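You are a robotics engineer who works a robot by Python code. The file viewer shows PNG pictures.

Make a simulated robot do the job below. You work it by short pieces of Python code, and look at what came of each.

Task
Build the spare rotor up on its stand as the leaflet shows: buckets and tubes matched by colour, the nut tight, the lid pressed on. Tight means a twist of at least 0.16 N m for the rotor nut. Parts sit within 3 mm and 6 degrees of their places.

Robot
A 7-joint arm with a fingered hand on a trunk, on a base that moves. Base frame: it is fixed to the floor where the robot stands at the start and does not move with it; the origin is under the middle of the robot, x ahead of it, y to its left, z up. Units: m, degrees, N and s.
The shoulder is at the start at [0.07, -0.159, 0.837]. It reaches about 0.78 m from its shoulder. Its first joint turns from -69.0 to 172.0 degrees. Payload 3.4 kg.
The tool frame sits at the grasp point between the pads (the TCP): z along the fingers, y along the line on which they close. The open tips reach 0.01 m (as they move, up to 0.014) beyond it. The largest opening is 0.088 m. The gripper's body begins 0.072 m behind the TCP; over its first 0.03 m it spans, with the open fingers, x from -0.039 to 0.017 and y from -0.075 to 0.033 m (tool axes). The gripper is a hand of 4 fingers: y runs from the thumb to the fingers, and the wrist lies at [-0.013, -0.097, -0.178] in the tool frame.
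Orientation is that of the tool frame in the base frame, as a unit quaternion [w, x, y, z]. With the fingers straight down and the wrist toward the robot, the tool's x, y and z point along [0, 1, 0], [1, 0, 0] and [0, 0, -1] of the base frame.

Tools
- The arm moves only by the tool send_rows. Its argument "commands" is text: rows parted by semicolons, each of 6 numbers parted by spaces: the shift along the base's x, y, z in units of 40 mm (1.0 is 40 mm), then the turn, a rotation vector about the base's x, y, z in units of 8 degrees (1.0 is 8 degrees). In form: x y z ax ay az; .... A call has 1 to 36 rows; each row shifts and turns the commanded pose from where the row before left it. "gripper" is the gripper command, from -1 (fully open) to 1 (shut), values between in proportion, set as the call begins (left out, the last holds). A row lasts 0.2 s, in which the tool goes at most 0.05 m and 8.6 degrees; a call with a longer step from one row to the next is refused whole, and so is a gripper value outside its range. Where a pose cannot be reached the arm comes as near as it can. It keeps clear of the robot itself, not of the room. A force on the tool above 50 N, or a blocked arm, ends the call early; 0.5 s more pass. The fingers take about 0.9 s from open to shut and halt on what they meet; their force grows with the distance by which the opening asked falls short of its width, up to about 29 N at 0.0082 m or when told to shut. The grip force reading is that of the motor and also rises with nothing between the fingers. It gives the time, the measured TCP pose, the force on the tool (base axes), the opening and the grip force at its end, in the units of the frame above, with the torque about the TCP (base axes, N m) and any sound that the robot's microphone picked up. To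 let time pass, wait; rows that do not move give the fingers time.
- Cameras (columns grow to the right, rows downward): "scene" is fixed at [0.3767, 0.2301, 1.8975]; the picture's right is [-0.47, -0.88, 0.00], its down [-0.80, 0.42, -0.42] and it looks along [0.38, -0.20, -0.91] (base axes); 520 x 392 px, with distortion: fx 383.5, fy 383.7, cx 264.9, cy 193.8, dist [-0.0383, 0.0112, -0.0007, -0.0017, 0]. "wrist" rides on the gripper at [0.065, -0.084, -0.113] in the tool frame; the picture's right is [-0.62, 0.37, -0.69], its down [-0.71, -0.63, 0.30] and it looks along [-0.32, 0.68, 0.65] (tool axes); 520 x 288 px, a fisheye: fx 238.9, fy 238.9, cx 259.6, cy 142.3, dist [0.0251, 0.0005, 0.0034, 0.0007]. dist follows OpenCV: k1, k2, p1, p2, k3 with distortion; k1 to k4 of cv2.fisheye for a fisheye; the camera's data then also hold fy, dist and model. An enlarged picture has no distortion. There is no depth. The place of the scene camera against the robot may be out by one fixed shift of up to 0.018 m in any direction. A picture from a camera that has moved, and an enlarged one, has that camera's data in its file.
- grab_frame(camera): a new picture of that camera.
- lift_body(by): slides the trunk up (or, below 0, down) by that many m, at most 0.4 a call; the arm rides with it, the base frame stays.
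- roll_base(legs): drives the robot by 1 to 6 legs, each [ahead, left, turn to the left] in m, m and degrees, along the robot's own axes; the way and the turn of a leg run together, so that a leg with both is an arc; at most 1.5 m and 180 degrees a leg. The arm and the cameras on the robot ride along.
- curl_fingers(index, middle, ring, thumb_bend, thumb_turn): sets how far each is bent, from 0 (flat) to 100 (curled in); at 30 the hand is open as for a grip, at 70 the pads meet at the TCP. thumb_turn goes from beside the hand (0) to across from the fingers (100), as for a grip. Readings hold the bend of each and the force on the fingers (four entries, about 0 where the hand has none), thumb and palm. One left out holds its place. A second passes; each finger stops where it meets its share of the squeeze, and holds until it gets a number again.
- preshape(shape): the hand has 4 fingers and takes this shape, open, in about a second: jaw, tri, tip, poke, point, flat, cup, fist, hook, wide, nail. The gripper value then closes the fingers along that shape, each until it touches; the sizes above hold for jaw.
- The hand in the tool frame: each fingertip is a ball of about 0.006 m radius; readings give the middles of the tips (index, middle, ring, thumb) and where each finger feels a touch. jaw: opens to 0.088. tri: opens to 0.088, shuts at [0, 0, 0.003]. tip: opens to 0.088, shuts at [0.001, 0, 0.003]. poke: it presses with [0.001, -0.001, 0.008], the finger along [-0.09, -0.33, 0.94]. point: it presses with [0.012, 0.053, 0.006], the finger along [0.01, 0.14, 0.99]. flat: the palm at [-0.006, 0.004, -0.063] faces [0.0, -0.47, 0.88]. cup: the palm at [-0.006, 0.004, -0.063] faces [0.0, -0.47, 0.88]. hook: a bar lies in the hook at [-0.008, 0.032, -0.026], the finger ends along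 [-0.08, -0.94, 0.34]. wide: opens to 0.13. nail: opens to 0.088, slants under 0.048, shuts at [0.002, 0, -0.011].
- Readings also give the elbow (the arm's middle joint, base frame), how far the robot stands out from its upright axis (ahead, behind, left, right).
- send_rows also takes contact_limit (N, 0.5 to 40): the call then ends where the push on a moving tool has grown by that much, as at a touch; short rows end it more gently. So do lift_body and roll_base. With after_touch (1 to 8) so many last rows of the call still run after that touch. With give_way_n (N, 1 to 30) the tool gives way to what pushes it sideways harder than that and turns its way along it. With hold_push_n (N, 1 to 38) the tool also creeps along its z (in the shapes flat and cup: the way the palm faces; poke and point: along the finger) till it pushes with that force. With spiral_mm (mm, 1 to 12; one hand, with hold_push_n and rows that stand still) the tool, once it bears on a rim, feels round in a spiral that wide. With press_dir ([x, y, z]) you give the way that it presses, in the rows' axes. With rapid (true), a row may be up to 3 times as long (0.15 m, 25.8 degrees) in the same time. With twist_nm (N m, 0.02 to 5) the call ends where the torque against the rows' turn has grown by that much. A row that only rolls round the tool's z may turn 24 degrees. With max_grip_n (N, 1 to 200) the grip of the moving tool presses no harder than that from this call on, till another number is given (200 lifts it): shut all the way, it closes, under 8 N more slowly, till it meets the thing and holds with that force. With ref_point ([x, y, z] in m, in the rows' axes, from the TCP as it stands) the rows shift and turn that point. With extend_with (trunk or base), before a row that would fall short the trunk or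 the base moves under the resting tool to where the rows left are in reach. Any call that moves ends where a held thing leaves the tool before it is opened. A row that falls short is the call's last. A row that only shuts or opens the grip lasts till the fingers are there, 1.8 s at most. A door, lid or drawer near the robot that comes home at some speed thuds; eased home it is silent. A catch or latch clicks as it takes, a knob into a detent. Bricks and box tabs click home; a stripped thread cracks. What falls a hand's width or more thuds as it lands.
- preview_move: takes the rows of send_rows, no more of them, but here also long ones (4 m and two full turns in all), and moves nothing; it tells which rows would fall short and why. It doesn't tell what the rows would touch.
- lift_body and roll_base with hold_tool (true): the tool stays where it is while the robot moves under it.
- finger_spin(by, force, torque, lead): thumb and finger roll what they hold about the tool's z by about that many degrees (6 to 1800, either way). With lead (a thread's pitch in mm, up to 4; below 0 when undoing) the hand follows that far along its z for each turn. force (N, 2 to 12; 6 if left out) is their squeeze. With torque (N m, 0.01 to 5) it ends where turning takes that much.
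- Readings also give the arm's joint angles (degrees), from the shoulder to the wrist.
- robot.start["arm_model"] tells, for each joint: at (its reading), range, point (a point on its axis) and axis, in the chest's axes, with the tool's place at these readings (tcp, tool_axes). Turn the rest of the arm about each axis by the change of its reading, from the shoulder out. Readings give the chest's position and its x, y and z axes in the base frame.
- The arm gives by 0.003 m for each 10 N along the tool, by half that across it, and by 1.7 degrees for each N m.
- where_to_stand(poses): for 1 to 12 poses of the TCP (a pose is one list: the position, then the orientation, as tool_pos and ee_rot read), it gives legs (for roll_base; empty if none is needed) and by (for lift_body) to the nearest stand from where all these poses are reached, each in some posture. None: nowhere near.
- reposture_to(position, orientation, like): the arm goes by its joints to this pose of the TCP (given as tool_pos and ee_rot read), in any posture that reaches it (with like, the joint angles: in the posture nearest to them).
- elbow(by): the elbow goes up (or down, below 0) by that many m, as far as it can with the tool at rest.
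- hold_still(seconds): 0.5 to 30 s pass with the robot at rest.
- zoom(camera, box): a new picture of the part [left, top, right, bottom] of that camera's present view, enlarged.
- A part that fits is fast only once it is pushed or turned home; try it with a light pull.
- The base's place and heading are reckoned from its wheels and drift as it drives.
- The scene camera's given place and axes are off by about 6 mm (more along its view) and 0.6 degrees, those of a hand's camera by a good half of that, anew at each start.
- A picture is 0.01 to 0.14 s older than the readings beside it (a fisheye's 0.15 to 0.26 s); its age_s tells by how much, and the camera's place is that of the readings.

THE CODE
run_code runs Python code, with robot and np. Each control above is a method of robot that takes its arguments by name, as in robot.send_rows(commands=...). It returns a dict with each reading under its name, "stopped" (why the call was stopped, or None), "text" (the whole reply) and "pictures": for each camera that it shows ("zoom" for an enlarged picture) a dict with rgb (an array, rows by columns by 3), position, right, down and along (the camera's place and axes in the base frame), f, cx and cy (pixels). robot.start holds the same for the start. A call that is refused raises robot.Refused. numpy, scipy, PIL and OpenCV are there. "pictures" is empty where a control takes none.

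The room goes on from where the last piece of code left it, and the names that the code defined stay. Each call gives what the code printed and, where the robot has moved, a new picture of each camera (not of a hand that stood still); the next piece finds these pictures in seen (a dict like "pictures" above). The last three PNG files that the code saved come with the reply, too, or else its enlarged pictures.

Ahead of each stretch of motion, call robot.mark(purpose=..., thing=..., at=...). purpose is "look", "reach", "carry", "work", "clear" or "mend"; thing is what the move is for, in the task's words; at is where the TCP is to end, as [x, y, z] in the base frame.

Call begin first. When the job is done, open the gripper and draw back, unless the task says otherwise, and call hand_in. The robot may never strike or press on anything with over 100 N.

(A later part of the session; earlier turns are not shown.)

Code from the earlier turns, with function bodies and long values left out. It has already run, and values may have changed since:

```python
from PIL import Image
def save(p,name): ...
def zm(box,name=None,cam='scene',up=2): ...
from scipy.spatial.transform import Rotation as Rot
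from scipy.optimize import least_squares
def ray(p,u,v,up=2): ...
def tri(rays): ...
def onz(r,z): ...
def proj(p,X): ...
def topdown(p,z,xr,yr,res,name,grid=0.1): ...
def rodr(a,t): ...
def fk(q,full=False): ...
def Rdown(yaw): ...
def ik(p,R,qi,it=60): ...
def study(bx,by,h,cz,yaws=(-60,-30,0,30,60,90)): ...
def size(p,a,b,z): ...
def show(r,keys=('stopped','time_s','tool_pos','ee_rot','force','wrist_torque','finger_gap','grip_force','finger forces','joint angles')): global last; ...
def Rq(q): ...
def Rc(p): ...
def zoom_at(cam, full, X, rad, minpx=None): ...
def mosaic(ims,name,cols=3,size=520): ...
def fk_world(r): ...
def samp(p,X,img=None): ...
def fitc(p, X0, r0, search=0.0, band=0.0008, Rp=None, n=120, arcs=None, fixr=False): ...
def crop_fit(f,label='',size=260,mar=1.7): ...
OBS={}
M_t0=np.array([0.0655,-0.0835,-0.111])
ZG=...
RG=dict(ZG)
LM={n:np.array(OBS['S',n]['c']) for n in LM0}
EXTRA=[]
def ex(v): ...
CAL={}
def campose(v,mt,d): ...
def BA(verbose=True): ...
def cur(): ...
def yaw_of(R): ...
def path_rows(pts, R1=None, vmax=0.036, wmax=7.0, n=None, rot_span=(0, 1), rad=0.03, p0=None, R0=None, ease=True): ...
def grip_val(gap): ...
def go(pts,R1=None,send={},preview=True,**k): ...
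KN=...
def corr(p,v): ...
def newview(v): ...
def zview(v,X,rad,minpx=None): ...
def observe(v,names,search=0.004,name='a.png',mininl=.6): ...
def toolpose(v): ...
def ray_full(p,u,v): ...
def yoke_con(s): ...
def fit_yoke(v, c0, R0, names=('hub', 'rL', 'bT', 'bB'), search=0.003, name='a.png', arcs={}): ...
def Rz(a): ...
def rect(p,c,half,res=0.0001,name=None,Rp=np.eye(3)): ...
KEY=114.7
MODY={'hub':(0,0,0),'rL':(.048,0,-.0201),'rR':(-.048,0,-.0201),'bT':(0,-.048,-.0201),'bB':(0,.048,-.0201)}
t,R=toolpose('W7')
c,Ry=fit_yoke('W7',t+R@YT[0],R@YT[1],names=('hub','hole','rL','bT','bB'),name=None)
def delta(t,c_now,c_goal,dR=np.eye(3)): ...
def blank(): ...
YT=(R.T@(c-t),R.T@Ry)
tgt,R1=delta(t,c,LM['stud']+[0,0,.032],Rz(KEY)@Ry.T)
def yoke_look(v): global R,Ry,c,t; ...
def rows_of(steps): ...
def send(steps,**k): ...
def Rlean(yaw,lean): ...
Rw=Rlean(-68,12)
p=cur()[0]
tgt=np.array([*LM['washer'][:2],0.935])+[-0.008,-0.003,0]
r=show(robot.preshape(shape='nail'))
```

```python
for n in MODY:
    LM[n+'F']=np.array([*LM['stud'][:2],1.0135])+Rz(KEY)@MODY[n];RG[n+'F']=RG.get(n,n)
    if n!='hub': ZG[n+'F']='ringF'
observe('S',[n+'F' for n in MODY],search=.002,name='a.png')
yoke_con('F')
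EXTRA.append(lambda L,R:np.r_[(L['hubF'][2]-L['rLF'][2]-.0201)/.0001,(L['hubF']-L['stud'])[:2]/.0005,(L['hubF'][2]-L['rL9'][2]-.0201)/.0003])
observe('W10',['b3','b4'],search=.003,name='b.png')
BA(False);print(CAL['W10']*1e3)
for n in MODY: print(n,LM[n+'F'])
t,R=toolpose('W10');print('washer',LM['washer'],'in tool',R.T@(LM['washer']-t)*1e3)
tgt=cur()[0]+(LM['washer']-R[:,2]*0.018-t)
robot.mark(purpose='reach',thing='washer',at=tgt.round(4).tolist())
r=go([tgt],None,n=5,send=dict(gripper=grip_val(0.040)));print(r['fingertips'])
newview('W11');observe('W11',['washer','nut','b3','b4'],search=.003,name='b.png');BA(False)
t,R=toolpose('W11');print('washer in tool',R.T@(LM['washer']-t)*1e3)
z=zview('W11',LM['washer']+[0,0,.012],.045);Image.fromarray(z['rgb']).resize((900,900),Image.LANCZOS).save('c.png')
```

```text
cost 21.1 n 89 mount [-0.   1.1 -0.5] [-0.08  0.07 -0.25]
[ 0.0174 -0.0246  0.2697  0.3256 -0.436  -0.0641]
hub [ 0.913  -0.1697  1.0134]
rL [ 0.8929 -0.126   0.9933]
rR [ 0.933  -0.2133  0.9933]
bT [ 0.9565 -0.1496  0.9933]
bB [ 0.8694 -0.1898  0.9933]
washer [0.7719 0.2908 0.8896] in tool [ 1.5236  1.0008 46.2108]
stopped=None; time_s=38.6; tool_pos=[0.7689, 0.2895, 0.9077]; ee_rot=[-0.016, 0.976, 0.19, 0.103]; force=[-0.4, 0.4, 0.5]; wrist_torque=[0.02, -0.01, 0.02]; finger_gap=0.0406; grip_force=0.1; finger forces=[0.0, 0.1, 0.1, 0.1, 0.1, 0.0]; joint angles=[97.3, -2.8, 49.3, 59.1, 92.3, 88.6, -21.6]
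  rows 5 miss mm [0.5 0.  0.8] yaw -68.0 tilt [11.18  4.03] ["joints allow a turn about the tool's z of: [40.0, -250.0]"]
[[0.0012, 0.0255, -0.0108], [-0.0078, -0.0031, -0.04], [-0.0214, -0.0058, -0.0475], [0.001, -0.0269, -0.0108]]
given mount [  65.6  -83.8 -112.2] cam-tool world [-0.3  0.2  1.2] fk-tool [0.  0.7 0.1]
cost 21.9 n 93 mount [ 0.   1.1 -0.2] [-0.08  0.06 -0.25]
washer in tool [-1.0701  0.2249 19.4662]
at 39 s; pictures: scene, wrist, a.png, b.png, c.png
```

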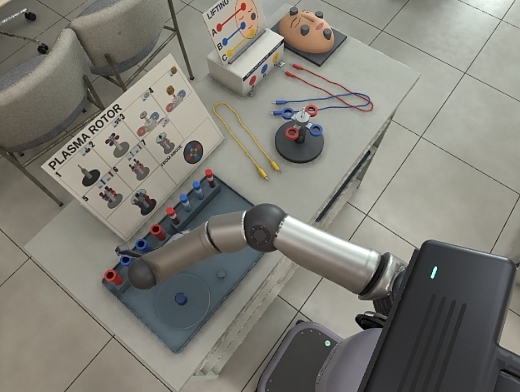

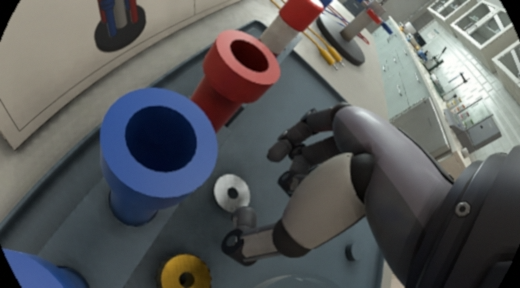

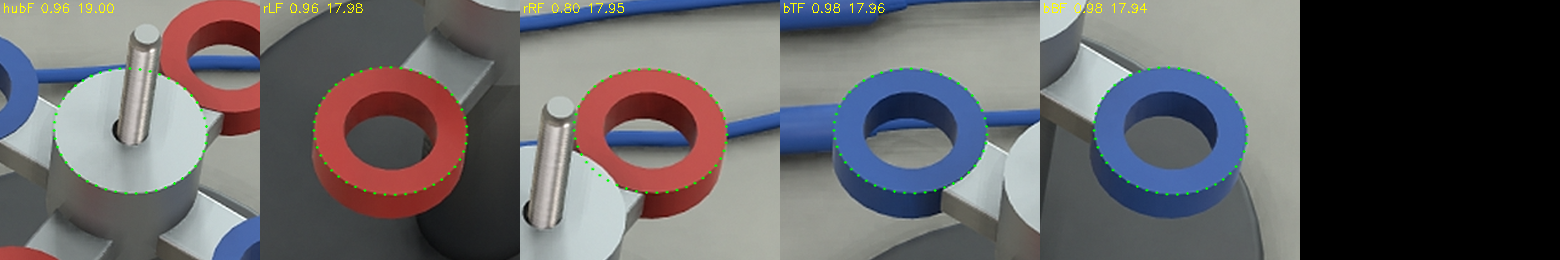

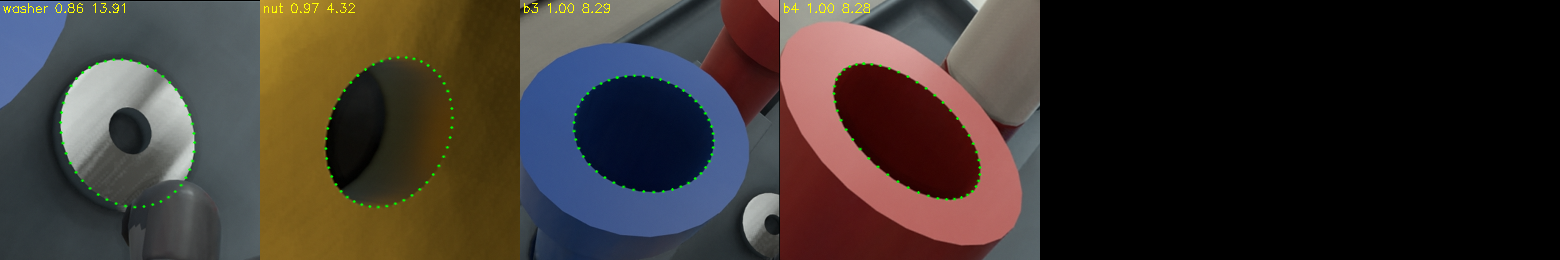

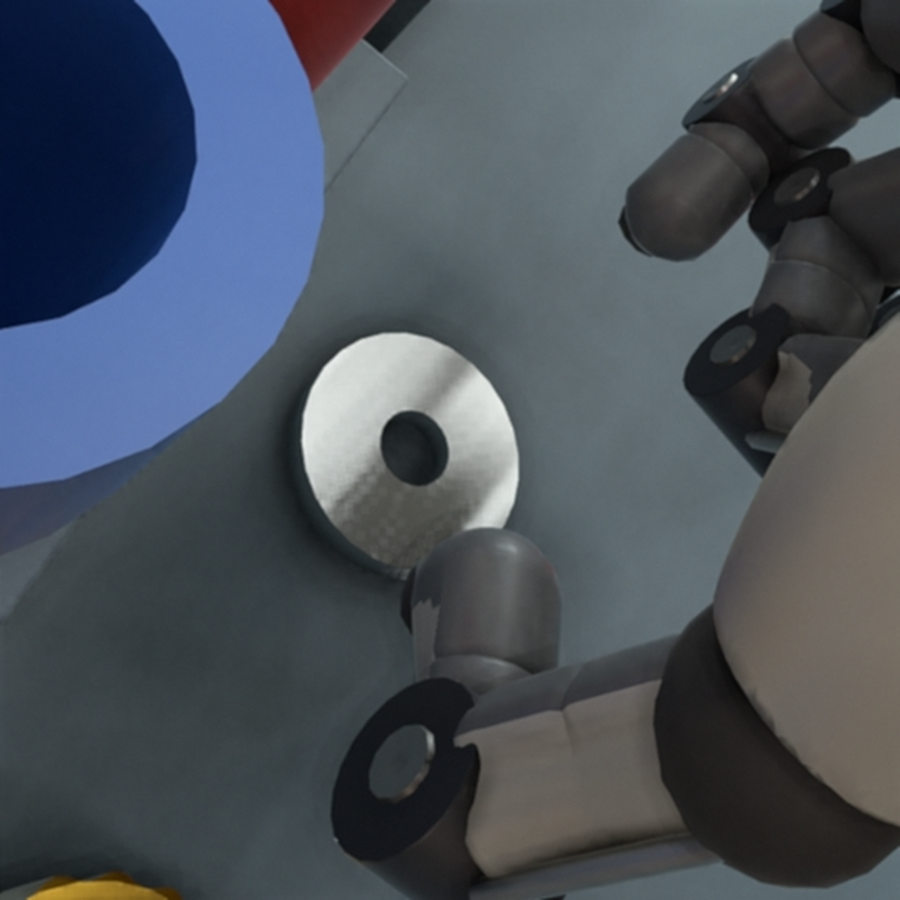

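```python
def tool_pt(z,u,v,xplane,scale=900/520):
    o,d=ray(z,u,v,up=scale);o=R.T@(o-t);d=R.T@d;return (o+d*(xplane-o[0])/d[0])*1e3
print('tips at',proj(z,np.array([t+R@np.array(f) for f in last['fingertips']]))*900/520)
for n,uv in {'thumb joint':(400,762),'joint low':(335,830),'joint back':(380,862),'nail':(405,600),'index joint':(722,88),'index nail':(625,230)}.items(): print(n,tool_pt(z,*uv,0.008 if 'joint' in n else 0.003))
print('nut in tool at touch',R.T@(LM['nut']-(LM['washer']+R[:,2]*0.008))*1e3)
```

```text
tips at [[ 667.4258  216.6359]
 [ 867.1302  416.3559]
 [1019.5918  528.2798]
 [ 473.4949  616.5266]]
thumb joint [  8.     -45.1257 -21.3459]
joint low [  8.     -50.3033 -17.5855]
joint back [  8.     -52.4436 -24.5947]
nail [  3.     -25.6695  -2.2022]
index joint [  8.      36.5567 -19.7262]
index nail [ 3.     23.0246 -6.7817]
nut in tool at touch [  3.9572 -67.9455 -20.0039]
at 39 s; pictures: none, as the robot has not moved
```

```python
dR=Rz(10);Rn=dR@R
tn=LM['washer']-[0,0,.002]-Rn@np.array([0.001,0.0,-0.001])
tgt=cur()[0]+tn-t
robot.mark(purpose='reach',thing='washer',at=(tgt+Rn[:,2]*.004).round(4).tolist())
r=go([tgt],dR@cur()[1],n=4,send=dict(gripper=grip_val(0.0365),contact_limit=3));print(r['fingertips'])
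newview('W12');observe('W12',['washer','nut','b3','b4'],search=.003,name='b.png');BA(False)
t,R=toolpose('W12');print('washer in tool',R.T@(LM['washer']-t)*1e3)
z=zview('W12',LM['washer']+[0,0.015,.005],.06);Image.fromarray(z['rgb']).resize((900,900),Image.LANCZOS).save('c.png')
```

```text
stopped=None; time_s=40.0; tool_pos=[0.772, 0.2894, 0.8839]; ee_rot=[-0.025, 0.957, 0.272, 0.099]; force=[-0.3, -0.8, 0.8]; wrist_torque=[0.0, -0.01, -0.05]; finger_gap=0.0371; grip_force=0.0; finger forces=[0.0, 0.0, 0.1, 0.0, 0.0, 0.0]; joint angles=[96.8, -1.2, 47.3, 63.9, 87.4, 82.0, -25.0]
  rows 4 miss mm [ 0.8 -0.5 -1.4] yaw -58.3 tilt [10.07  5.83] ["joints allow a turn about the tool's z of: [50.0, -230.0]"]
[[0.0003, 0.0245, -0.0097], [-0.0078, -0.0031, -0.04], [-0.021, -0.0061, -0.0457], [0.0014, -0.0249, -0.0118]]
given mount [  64.7  -85.6 -112.2] cam-tool world [-2.   1.3  1. ] fk-tool [-0.8  1.5  1.6]
cost 25.4 n 96 mount [0.2 1.1 0.1] [-0.08  0.04 -0.21]
washer in tool [ 1.3157 -0.0564 -3.1808]
at 40 s; pictures: scene, wrist, b.png, c.png
```

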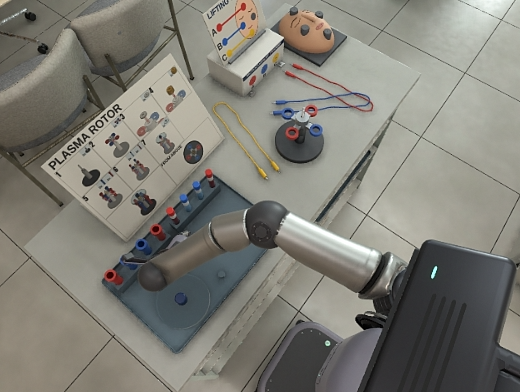

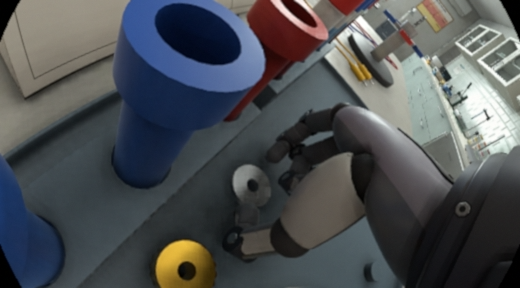

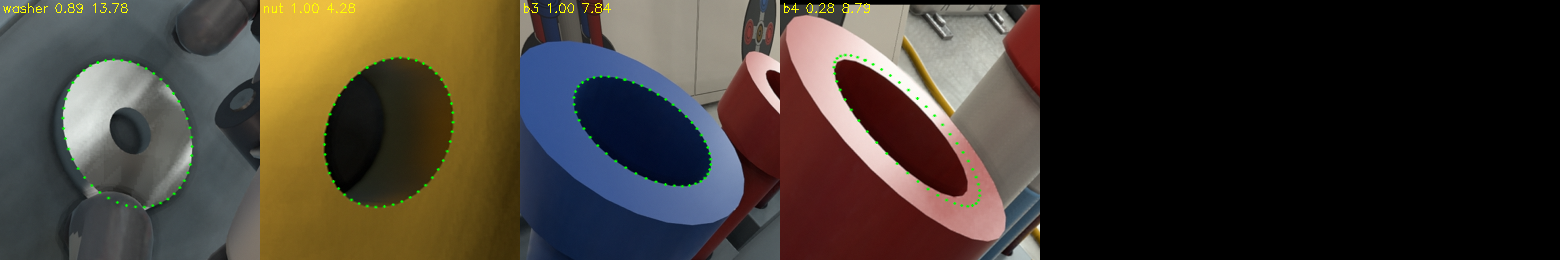

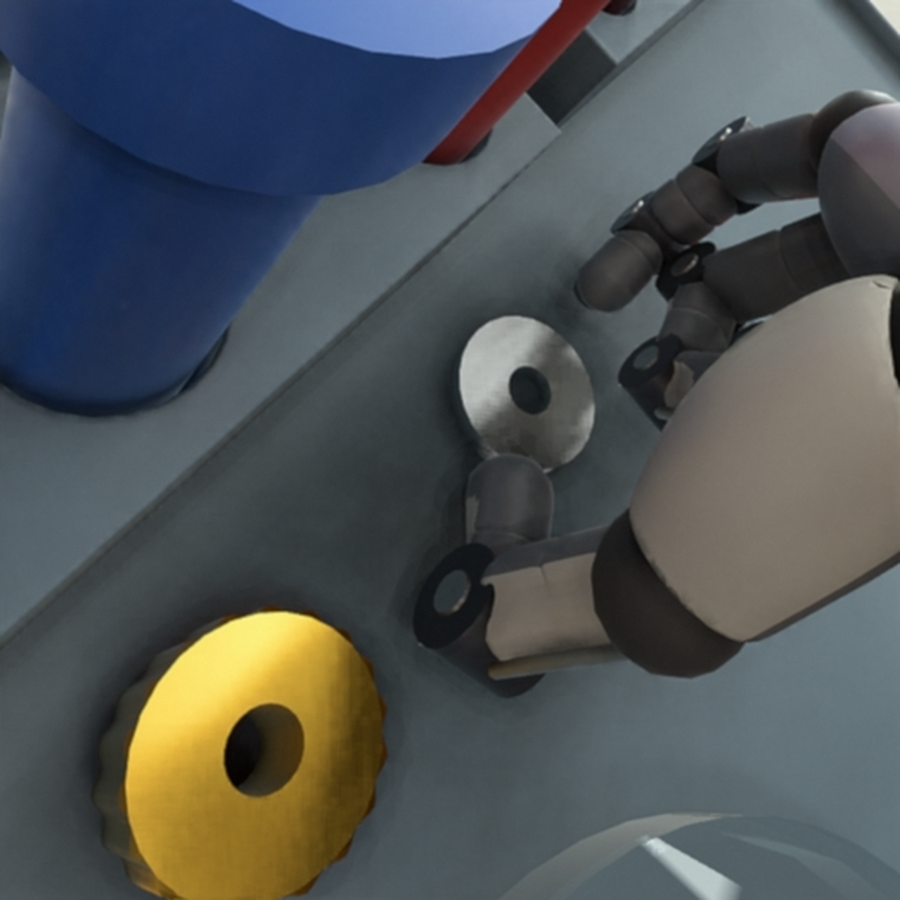

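```python
robot.mark(purpose='reach',thing='washer',at=(cur()[0]+R[:,2]*.003).round(4).tolist())
r=send([(0,0,0)]*3,hold_push_n=3);print(r['fingertips'])
if r['force'][2]<1.8:
    r=send([(0,0,0)]*3,hold_push_n=3);print(r['fingertips'])
```

```text
stopped=None; time_s=41.0; tool_pos=[0.7709, 0.2906, 0.8816]; ee_rot=[-0.026, 0.957, 0.272, 0.099]; force=[-0.3, 0.3, 0.6]; wrist_torque=[0.03, 0.04, -0.02]; finger_gap=0.0371; grip_force=0.1; finger forces=[0.1, 0.0, 0.0, 0.0, 0.1, 0.0]; joint angles=[96.2, -1.5, 47.1, 63.2, 87.2, 81.8, -25.1]
  moved mm [-1.1  1.2 -2.3] yaw -58.3 ['mean force: [0.09, 0.1, -0.13]', "joints allow a turn about the tool's z of: [50.0, -230.0]"]
[[0.0003, 0.0245, -0.0097], [-0.0078, -0.0031, -0.04], [-0.021, -0.0061, -0.0457], [0.0014, -0.0249, -0.0118]]
stopped=None; time_s=41.9; tool_pos=[0.773, 0.2912, 0.8795]; ee_rot=[-0.026, 0.957, 0.273, 0.1]; force=[-0.1, -0.6, 1.9]; wrist_torque=[-0.08, -0.01, 0.02]; finger_gap=0.0371; grip_force=0.1; finger forces=[2.7, 0.0, 0.0, 0.0, 0.0, 0.0]; joint angles=[95.8, -1.6, 47.0, 62.6, 87.1, 81.6, -25.3]
  moved mm [ 2.1  0.6 -2.1] yaw -58.2 ['mean force: [0.23, -0.22, 0.63]', 'touch: [[-0.0034, 0.0213, -0.0054], -, -, -]', "joints allow a turn about the tool's z of: [40.0, -230.0]"]
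[[0.0011, 0.025, -0.0108], [-0.0078, -0.0031, -0.04], [-0.021, -0.0061, -0.0457], [0.0014, -0.0249, -0.0118]]
at 42 s; pictures: scene, wrist
```

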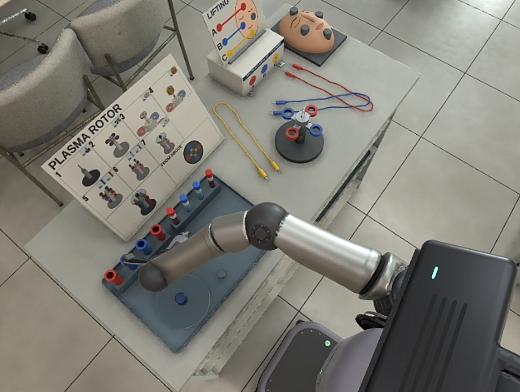

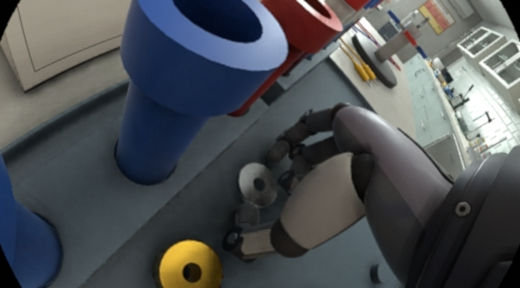

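```python
robot.mark(purpose='reach',thing='washer',at=last['tool_pos'])
r=send([(0,0,0)],gripper=1,max_grip_n=5,hold_push_n=3);print(r['fingertips'])
newview('W13');observe('W13',['nut','b3'],search=.004,name=None);BA(False)
t,R=toolpose('W13')
z=zview('W13',LM['washer']+[0,0,.003],.03);f=fitc(z,LM['washer'],.014,search=.004);print(f['c'],f['r'],R.T@(f['c']-t)*1e3)
mosaic([z,crop_fit(f,'',520)],'c.png',2,700)
```

```text
stopped=None; time_s=42.7; tool_pos=[0.7725, 0.2917, 0.8791]; ee_rot=[-0.026, 0.957, 0.273, 0.099]; force=[-0.9, -0.5, 3.7]; wrist_torque=[0.01, 0.03, 0.02]; finger_gap=0.0228; grip_force=4.3; finger forces=[3.2, 0.1, 0.0, 0.0, 2.9, 0.0]; joint angles=[95.8, -1.6, 47.0, 62.6, 87.1, 81.5, -25.3]
  moved mm [-0.5  0.5 -0.4] yaw -58.2 ['touch: [[0.0006, 0.011, -0.0085], -, -, [-0.0016, -0.0158, -0.0073]]', "joints allow a turn about the tool's z of: [50.0, -230.0]"]
[[0.0016, 0.0153, -0.0107], [-0.0078, -0.0031, -0.04], [-0.021, -0.0061, -0.0457], [0.0026, -0.0198, -0.0113]]
given mount [  64.6  -84.1 -110.3] cam-tool world [-0.9  0.1 -0.8] fk-tool [ 0.2 -1.   0.9]
cost 25.7 n 98 mount [ 0.2  1.  -0.1] [-0.09  0.04 -0.21]
[0.771  0.2924 0.8889] 0.014008389814408547 [  1.4917  -1.3877 -10.1023]
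at 43 s; pictures: scene, wrist, c.png
```

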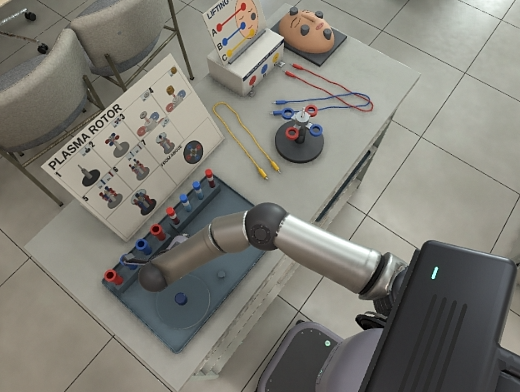

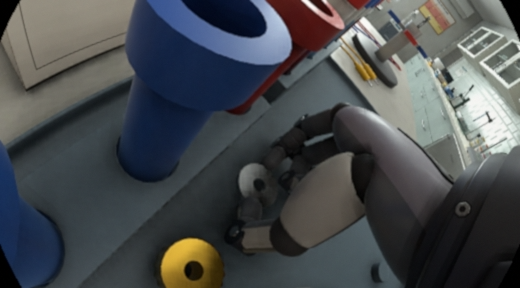

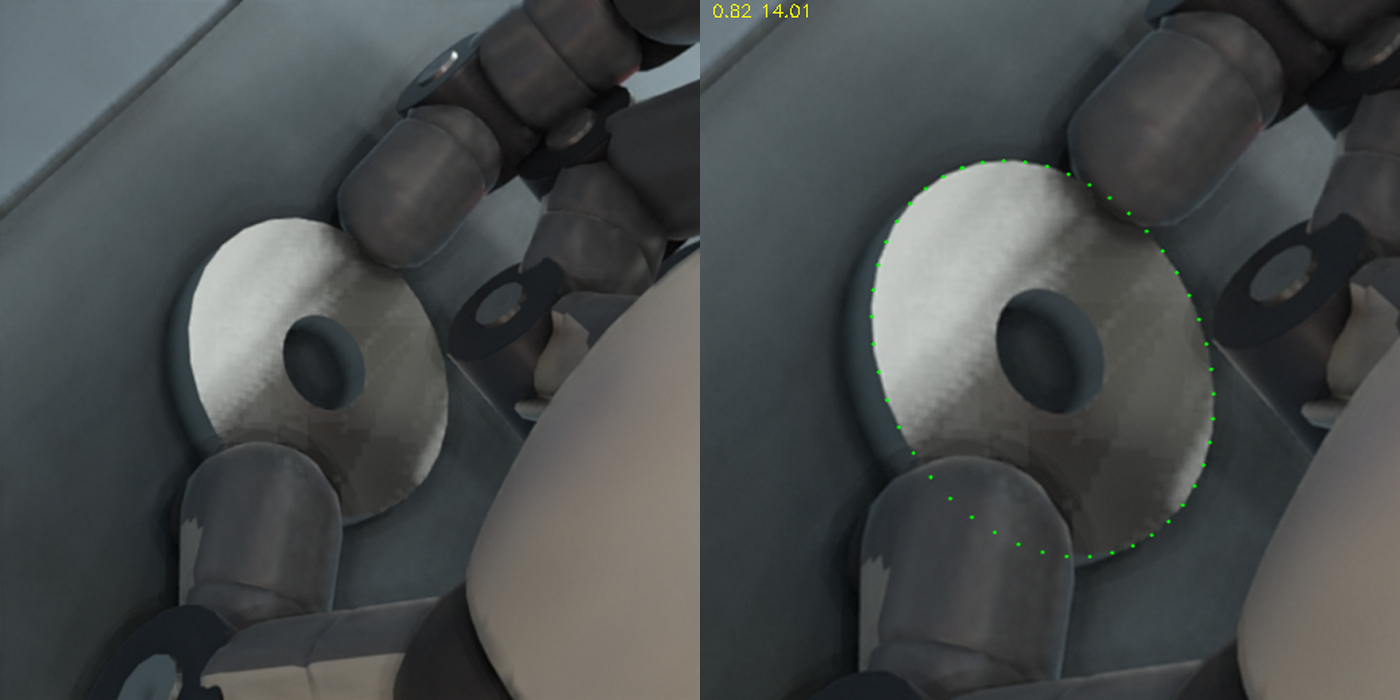

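```python
WT=(R.T@(f['c']-t),R.T@np.eye(3))
def fit_obj(v,c0,R0,MOD,rad=.03,search=.003,name='a.png',arcs={},views=None):
    # pose of a body of circles (round about its z); MOD: name -> (height, radius)
    views=views or [v];Z={w:zview(w,c0+R0[:,2]*np.mean([m[0] for m in MOD.values()]),rad) for w in views};c,Ro=np.array(c0),R0
    for it in range(4):
        F={(w,n):fitc(Z[w],c+Ro[:,2]*m[0],m[1],search=search if it==0 else 0,Rp=Ro,arcs=arcs.get(n)) for w in views for n,m in MOD.items() if Z[w] is not None}
        F={n:f for n,f in F.items() if f and f['inl']>.4}
        def res(x):
            Rx=Ro@ex([x[3],x[4],0]);o=[]
            for (w,n),f in F.items():
                cc=c+x[:3]+Rx[:,2]*MOD[n][0];o0=f['pic']['position'];dd=f['pts']-o0
                P=o0+dd*(((cc-o0)@Rx[:,2])/(dd@Rx[:,2]))[:,None]
                o.append((np.linalg.norm(P-cc,axis=1)-MOD[n][1])*(.5 if w=='S' else 1))
            return np.concatenate(o)*1e3
        o=least_squares(res,np.zeros(5),loss='cauchy',f_scale=.1,x_scale=1e-3);c=c+o.x[:3];Ro=Ro@ex([o.x[3],o.x[4],0])
    if name: mosaic([crop_fit(dict(f,c=c+Ro[:,2]*MOD[n][0],r=MOD[n][1],Rp=Ro),w+n,390) for (w,n),f in F.items()],name,4,390)
    print('object',c,'tilt',np.degrees(Ro[:2,2]).round(2),'med res',np.median(np.abs(o.fun)).round(3),{k:round(f['r']*1e3,2) for k,f in F.items()})
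    return c,Ro
WASH={'out':(0,.014),'in':(0,.0045)}
robot.mark(purpose='carry',thing='washer',at=(cur()[0]+[0,0,.035]).round(4).tolist())
r=send([(0,0,4),(0,0,8),(-1,0,8),(-2,-1,8),(-3,-1,8)]);print(r['fingertips'])
newview('W14');observe('W14',['nut','b3','b4'],search=.003,name=None);BA(False)
t,R=toolpose('W14');c,Ro=fit_obj('W14',t+R@WT[0],R@WT[1],WASH);print(R.T@(c-t)*1e3)
```

```text
stopped=None; time_s=44.4; tool_pos=[0.7664, 0.2893, 0.9129]; ee_rot=[-0.027, 0.957, 0.273, 0.099]; force=[0.8, 0.9, -0.7]; wrist_torque=[-0.01, -0.01, -0.01]; finger_gap=0.0194; grip_force=3.0; finger forces=[4.0, 0.1, 0.1, 0.1, 3.8, 0.0]; joint angles=[101.1, 0.5, 48.7, 68.6, 88.6, 84.0, -24.5]
  moved mm [-6.1 -2.4 33.8] yaw -58.2 ['touch: [[0.0006, 0.0112, -0.0053], -, -, [-0.001, -0.0141, -0.0053]]', "joints allow a turn about the tool's z of: [60.0, -250.0]"]
[[0.0015, 0.0158, -0.0097], [-0.0082, -0.0037, -0.0448], [-0.0214, -0.0045, -0.0523], [0.0024, -0.0176, -0.0108]]
given mount [  66.1  -83.4 -111.1] cam-tool world [0.6 0.2 0.3] fk-tool [-0.6 -0.7  0.4]
cost 27.1 n 101 mount [ 0.2  1.1 -0.1] [-0.09  0.05 -0.24]
object [0.7672 0.2884 0.9197] tilt [ 3.9  -0.68] med res 0.028 {('W14', 'out'): np.float64(13.99), ('W14', 'in'): np.float64(4.49)}
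[ 1.4412  0.0998 -7.2516]
at 44 s; pictures: scene, wrist, a.png
```

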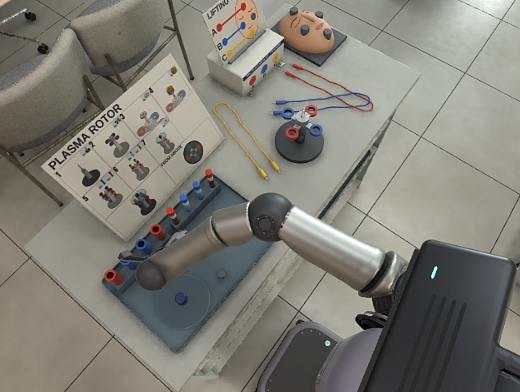

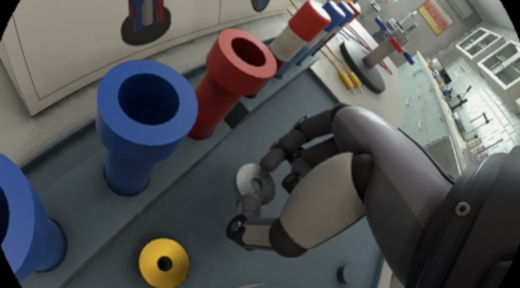

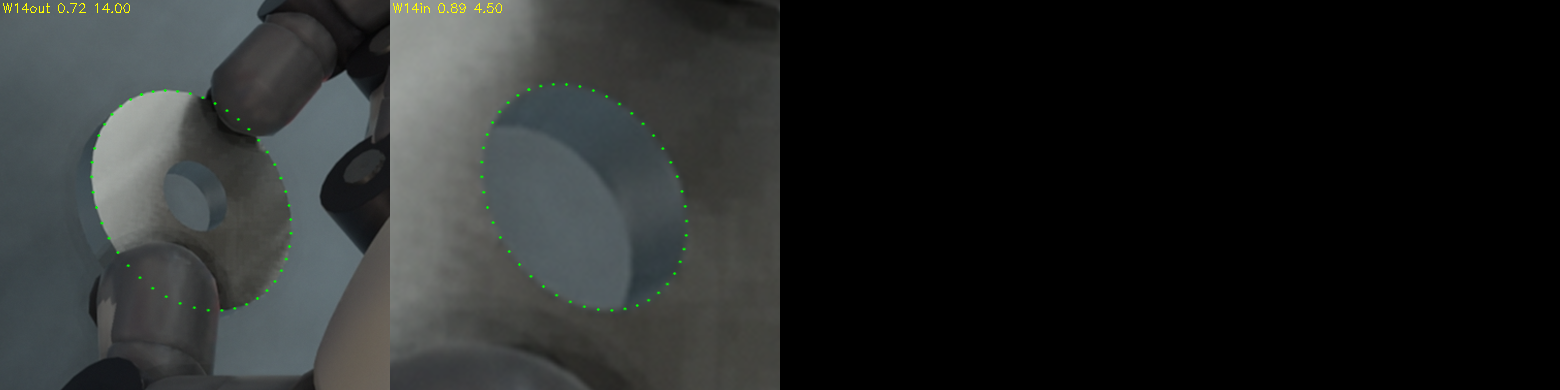

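```python
WT=(R.T@(c-t),R.T@Ro)
r=show(robot.hold_still(seconds=1.0));print(r['fingertips'],r.get('touch'))
newview('W15');CAL['W15']=CAL['W14'].copy()
t,R=toolpose('W15');c,Ro=fit_obj('W15',t+R@WT[0],R@WT[1],WASH);print(R.T@(c-t)*1e3)
```

```text
stopped=None; time_s=45.4; tool_pos=[0.7663, 0.2888, 0.913]; ee_rot=[-0.027, 0.956, 0.273, 0.099]; force=[-0.1, -0.5, -0.3]; wrist_torque=[0.01, -0.01, -0.01]; finger_gap=0.0194; grip_force=3.3; finger forces=[4.0, 0.0, 0.0, 0.1, 3.8, 0.0]; joint angles=[101.1, 0.6, 48.6, 68.8, 88.6, 84.1, -24.5]
[[0.0015, 0.0158, -0.0097], [-0.0082, -0.0037, -0.0448], [-0.0214, -0.0045, -0.0523], [0.0024, -0.0176, -0.0108]] [[0.0, 0.0121, -0.0054], None, None, [-0.0014, -0.0142, -0.0053]]
given mount [  66.3  -83.5 -111.1] cam-tool world [0.6 0.3 0.3] fk-tool [-0.6 -1.7 -0.2]
object [0.7671 0.2881 0.92  ] tilt [ 4.04 -0.69] med res 0.029 {('W15', 'out'): np.float64(13.99), ('W15', 'in'): np.float64(4.5)}
[ 1.4934 -0.0293 -7.429 ]
at 45 s; pictures: scene, wrist, a.png
```

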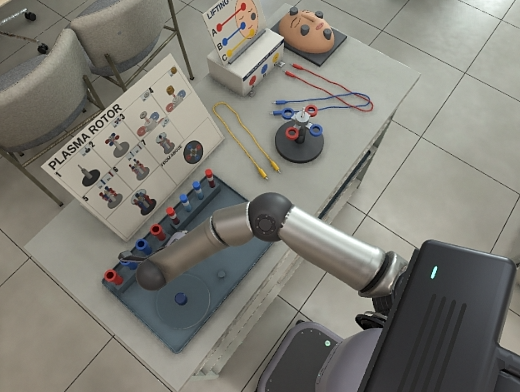

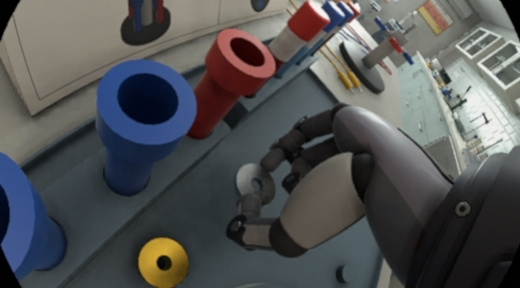

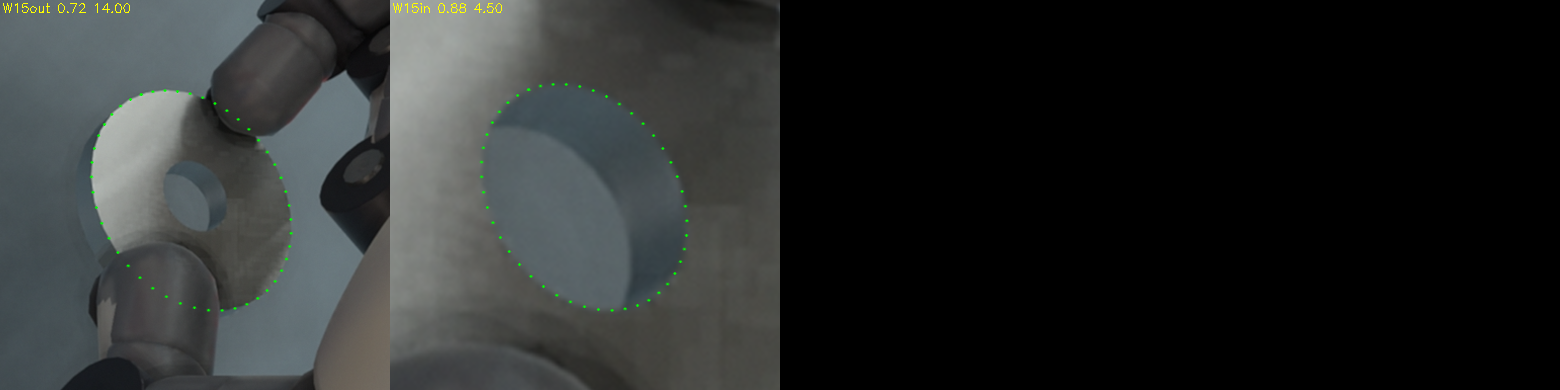

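```python
def level(Ro):
    a=np.cross(Ro[:,2],[0,0,1.]);s=np.linalg.norm(a);return ex(a/s*np.arcsin(s)) if s>1e-9 else np.eye(3)
WT=(R.T@(c-t),R.T@Ro)
R1=Rz(8)@level(Ro)@cur()[1];tgt=LM['stud']+[0,0,.026]-R1@WT[0];p=cur()[0]
robot.mark(purpose='carry',thing='washer',at=tgt.round(4).tolist())
r=go([p+[-.012,-.01,.11],[0.81,0.06,1.09],tgt+[-.008,.02,.008],tgt],R1,vmax=0.03,rad=0.06,rot_span=(.2,.9))
newview('W16');observe('W16',['stud','hubF','rLF','bTF','bBF','rRF'],search=.003,name='b.png');BA(False);print(CAL['W16']*1e3)
t,R=toolpose('W16');c,Ro=fit_obj('W16',t+R@WT[0],R@WT[1],WASH);print(R.T@(c-t)*1e3,'to stud',(c-LM['stud'])*1e3)
zm([275,75,335,135],'c.png')
```

```text
stopped=None; time_s=51.1; tool_pos=[0.913, -0.1686, 1.0694]; ee_rot=[-0.021, 0.931, 0.342, 0.13]; force=[0.5, -0.6, -0.5]; wrist_torque=[0.02, -0.03, -0.02]; finger_gap=0.0207; grip_force=2.9; finger forces=[3.9, 0.0, 0.0, 0.0, 3.7, 0.1]; joint angles=[154.4, 82.1, 27.0, 94.8, 57.2, 76.0, -84.6]
  rows 22 miss mm [-0.3  1.3 -0.3] yaw -50.0 tilt [13.03  7.33] ['touch: [[0.0007, 0.0117, -0.0045], -, -, [-0.0012, -0.0141, -0.0061]]', "joints allow a turn about the tool's z of: [90.0, -60.0]"]
given mount [  65.4  -83.7 -112. ] cam-tool world [-0.5 -0.   0.9] fk-tool [-0.7 -0.   0.1]
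cost 28.4 n 105 mount [ 0.   1.2 -1.2] [-0.1   0.03 -0.31]
[-0.1898 -1.1199  0.1621 -0.7667  0.2912  1.0056]
object [ 0.9121 -0.1697  1.0784] tilt [1.8  3.17] med res 0.03 {('W16', 'out'): np.float64(14.0), ('W16', 'in'): np.float64(4.51)}
[ 1.7098 -0.0555 -8.6536] to stud [-0.92    0.0587 25.9176]
at 51 s; pictures: scene, wrist, b.png, a.png, c.png
```

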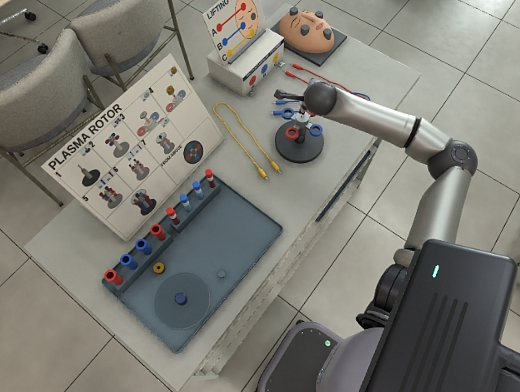

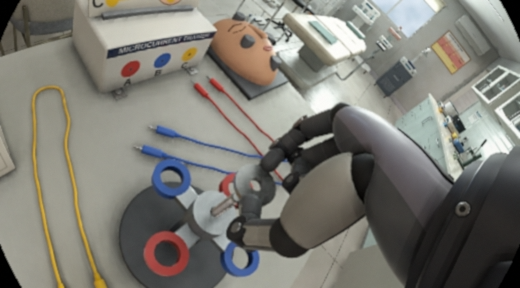

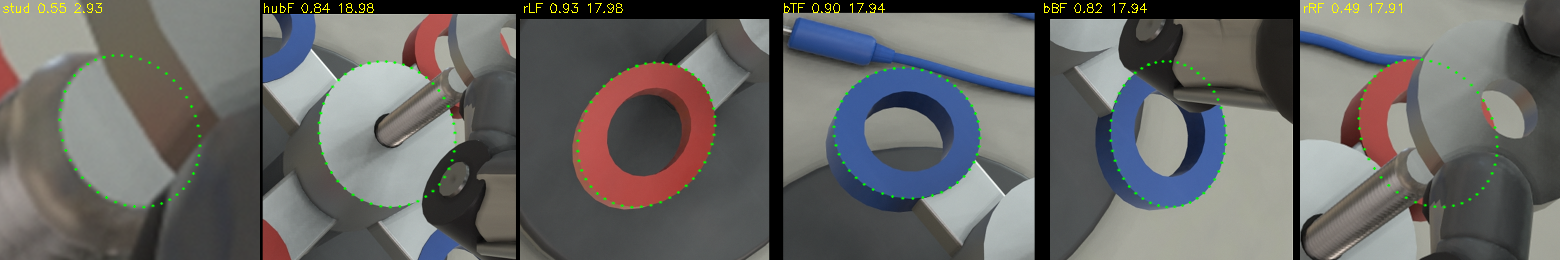

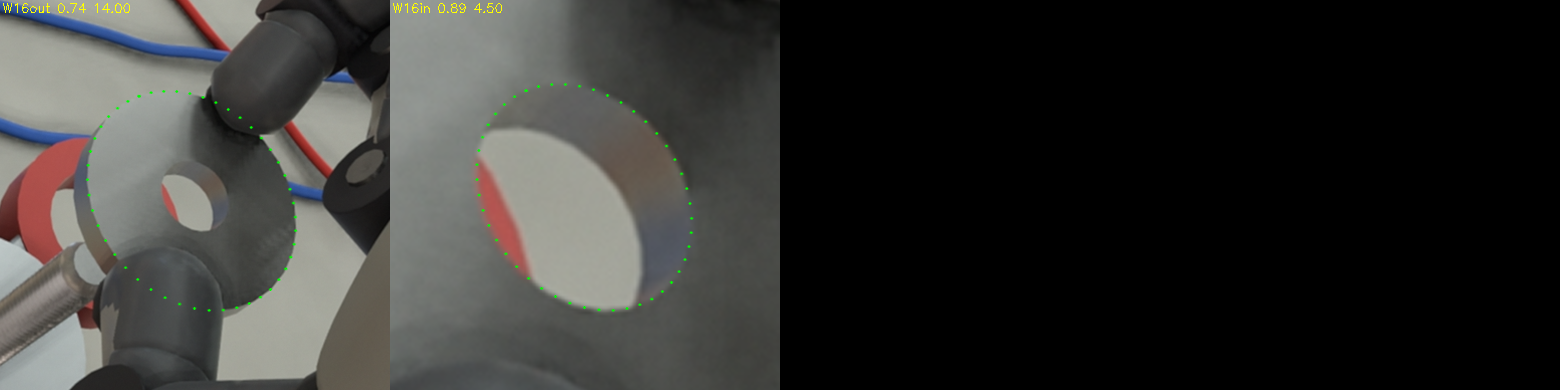

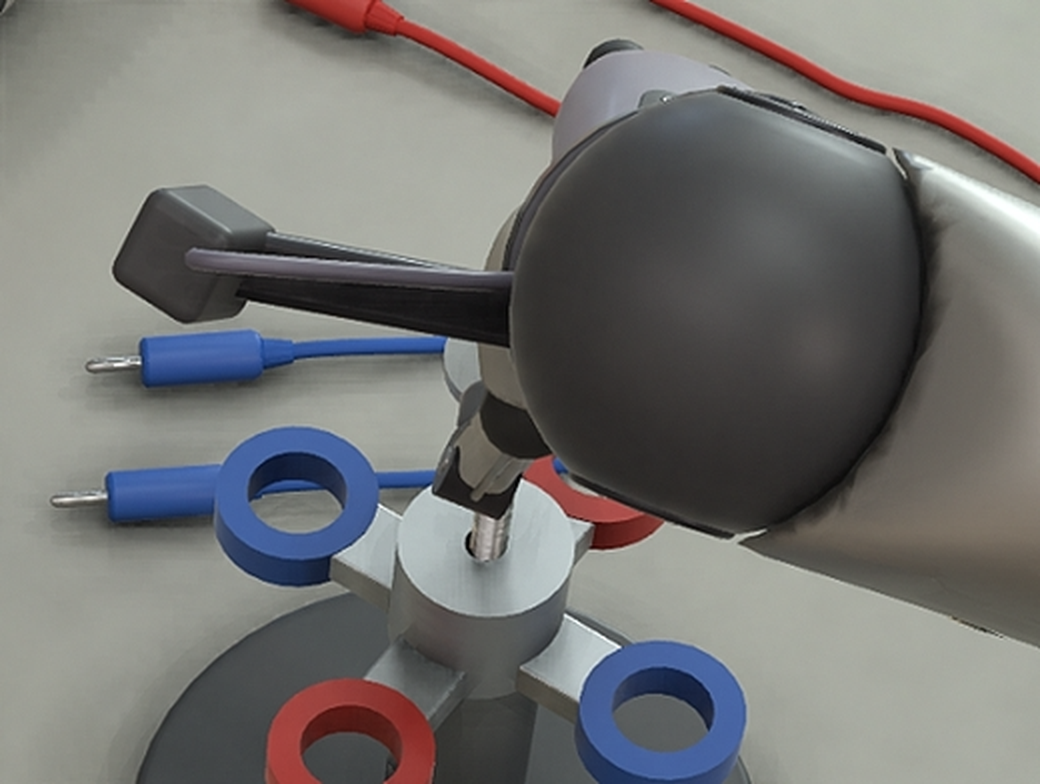

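```python
WT=(R.T@(c-t),R.T@Ro)
tgt,R1=delta(t,c,LM['stud']+[0,0,.008],level(Ro))
robot.mark(purpose='carry',thing='washer',at=tgt.round(4).tolist())
r=go([tgt],R1,n=4)
newview('W17');observe('W17',['hubF','rLF','bTF','bBF'],search=.003,name='b.png');BA(False);print(CAL['W17']*1e3)
t,R=toolpose('W17');c,Ro=fit_obj('W17',t+R@WT[0],R@WT[1],WASH);print(R.T@(c-t)*1e3,'to stud',(c-LM['stud'])*1e3)
```

```text
stopped=None; time_s=52.3; tool_pos=[0.9148, -0.1708, 1.051]; ee_rot=[-0.042, 0.927, 0.339, 0.154]; force=[-0.1, 0.8, -0.2]; wrist_torque=[0.0, -0.02, 0.03]; finger_gap=0.0207; grip_force=2.9; finger forces=[3.8, 0.0, 0.0, 0.0, 3.8, 0.0]; joint angles=[154.1, 85.7, 26.6, 95.6, 55.0, 72.6, -82.7]
  rows 4 miss mm [ 0.6 -2.6 -0.5] yaw -50.1 tilt [14.73 10.45] ['touch: [[0.0012, 0.0122, -0.0046], -, -, [-0.0013, -0.0146, -0.0058]]', "joints allow a turn about the tool's z of: [100.0, -60.0]"]
given mount [  65.9  -84.5 -112.7] cam-tool world [-0.7  0.7  1.7] fk-tool [-0.3  1.7  0.7]
cost 30.2 n 109 mount [ 0.1  1.1 -0.4] [-0.09  0.03 -0.28]
[ 0.0351  1.081   0.599  -0.2299  0.5416  0.6742]
object [ 0.914  -0.17    1.0595] tilt [ 0.19 -0.06] med res 0.032 {('W17', 'out'): np.float64(14.0), ('W17', 'in'): np.float64(4.49)}
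[ 1.7361 -0.0929 -7.746 ] to stud [ 1.1316 -0.1435  8.0023]
at 52 s; pictures: scene, wrist, b.png, a.png
```

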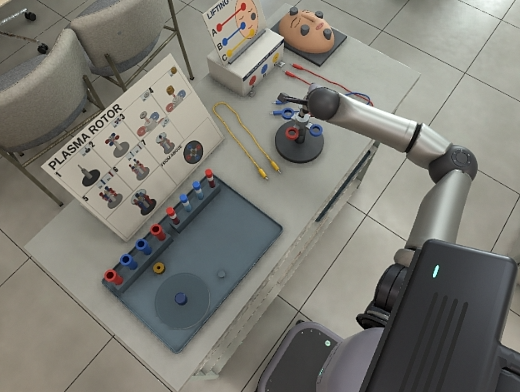

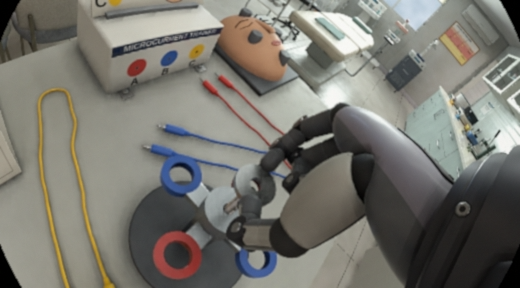

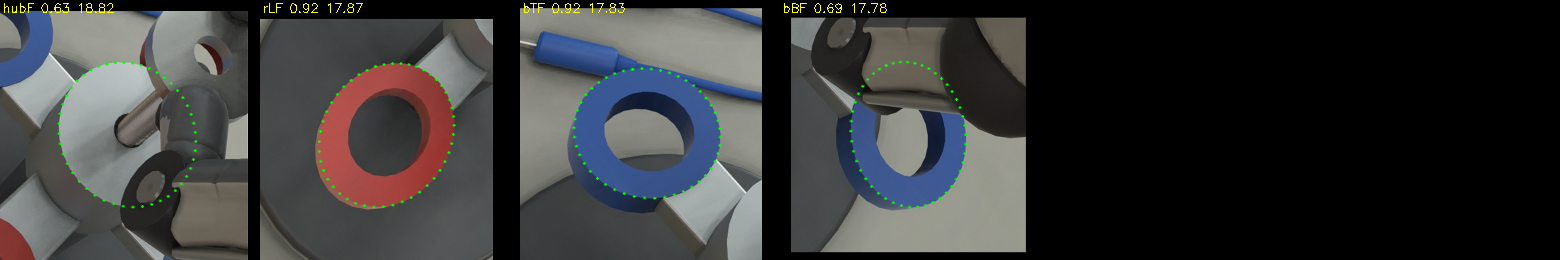

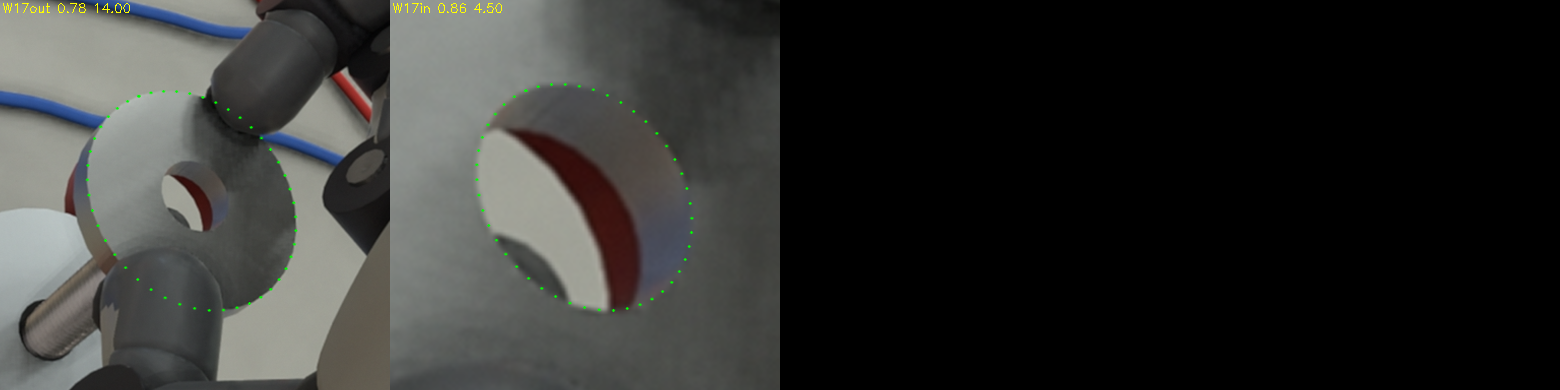

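```python
robot.mark(purpose='carry',thing='washer',at=(cur()[0]+[-.001,0,-.0425]).round(4).tolist())
r=send([(-1.0,0.15,-2),(0,0,-3),(0,0,-3),(0,0,-4)]+[(0,0,-5)]*6,contact_limit=2)
newview('W18');observe('W18',['rLF','bTF'],search=.003,name='b.png');BA(False);print(CAL['W18']*1e3)
t,R=toolpose('W18');c,Ro=fit_obj('W18',t+R@WT[0],R@WT[1],WASH);print(R.T@(c-t)*1e3,'to hub',(c-LM['hubF'])*1e3)
```

```text
stopped=stopped in row 10: the force on the tool changed by as much as was asked; the commanded pose now lies on the row's line, as far along as the tool got; time_s=54.7; tool_pos=[0.9132, -0.1697, 1.0243]; ee_rot=[-0.042, 0.927, 0.339, 0.155]; force=[-0.3, -0.6, -0.7]; wrist_torque=[-0.02, 0.03, 0.05]; finger_gap=0.0208; grip_force=2.4; finger forces=[3.6, 0.0, 0.1, 0.0, 3.1, 0.0]; joint angles=[151.5, 85.9, 24.6, 96.0, 53.1, 69.2, -79.4]
  moved mm [ -1.6   1.1 -26.7] yaw -50.1 ['touch: [[-0.0003, 0.0121, -0.0056], -, -, [-0.0011, -0.0135, -0.0058]]', "joints allow a turn about the tool's z of: [100.0, -60.0]", "stopped in row 10: the force on the tool changed by as much as was asked; the commanded pose now lies on the row's line, as far along as the tool got"]
given mount [  66.5  -83.2 -111. ] cam-tool world [0.9 0.4 0.3] fk-tool [0.9 0.6 0.3]
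cost 31.5 n 111 mount [0.2 1.1 0.1] [-0.1   0.02 -0.26]
[ 0.7358  0.5338 -1.0431 -0.0995 -0.0393 -0.1856]
object [ 0.9127 -0.1698  1.0305] tilt [0.17 1.65] med res 0.039 {('W18', 'out'): np.float64(14.01), ('W18', 'in'): np.float64(4.45)}
[ 0.9803 -0.165  -7.2681] to hub [-0.3693 -0.1462 17.5469]
at 55 s; pictures: scene, wrist, b.png, a.png
```

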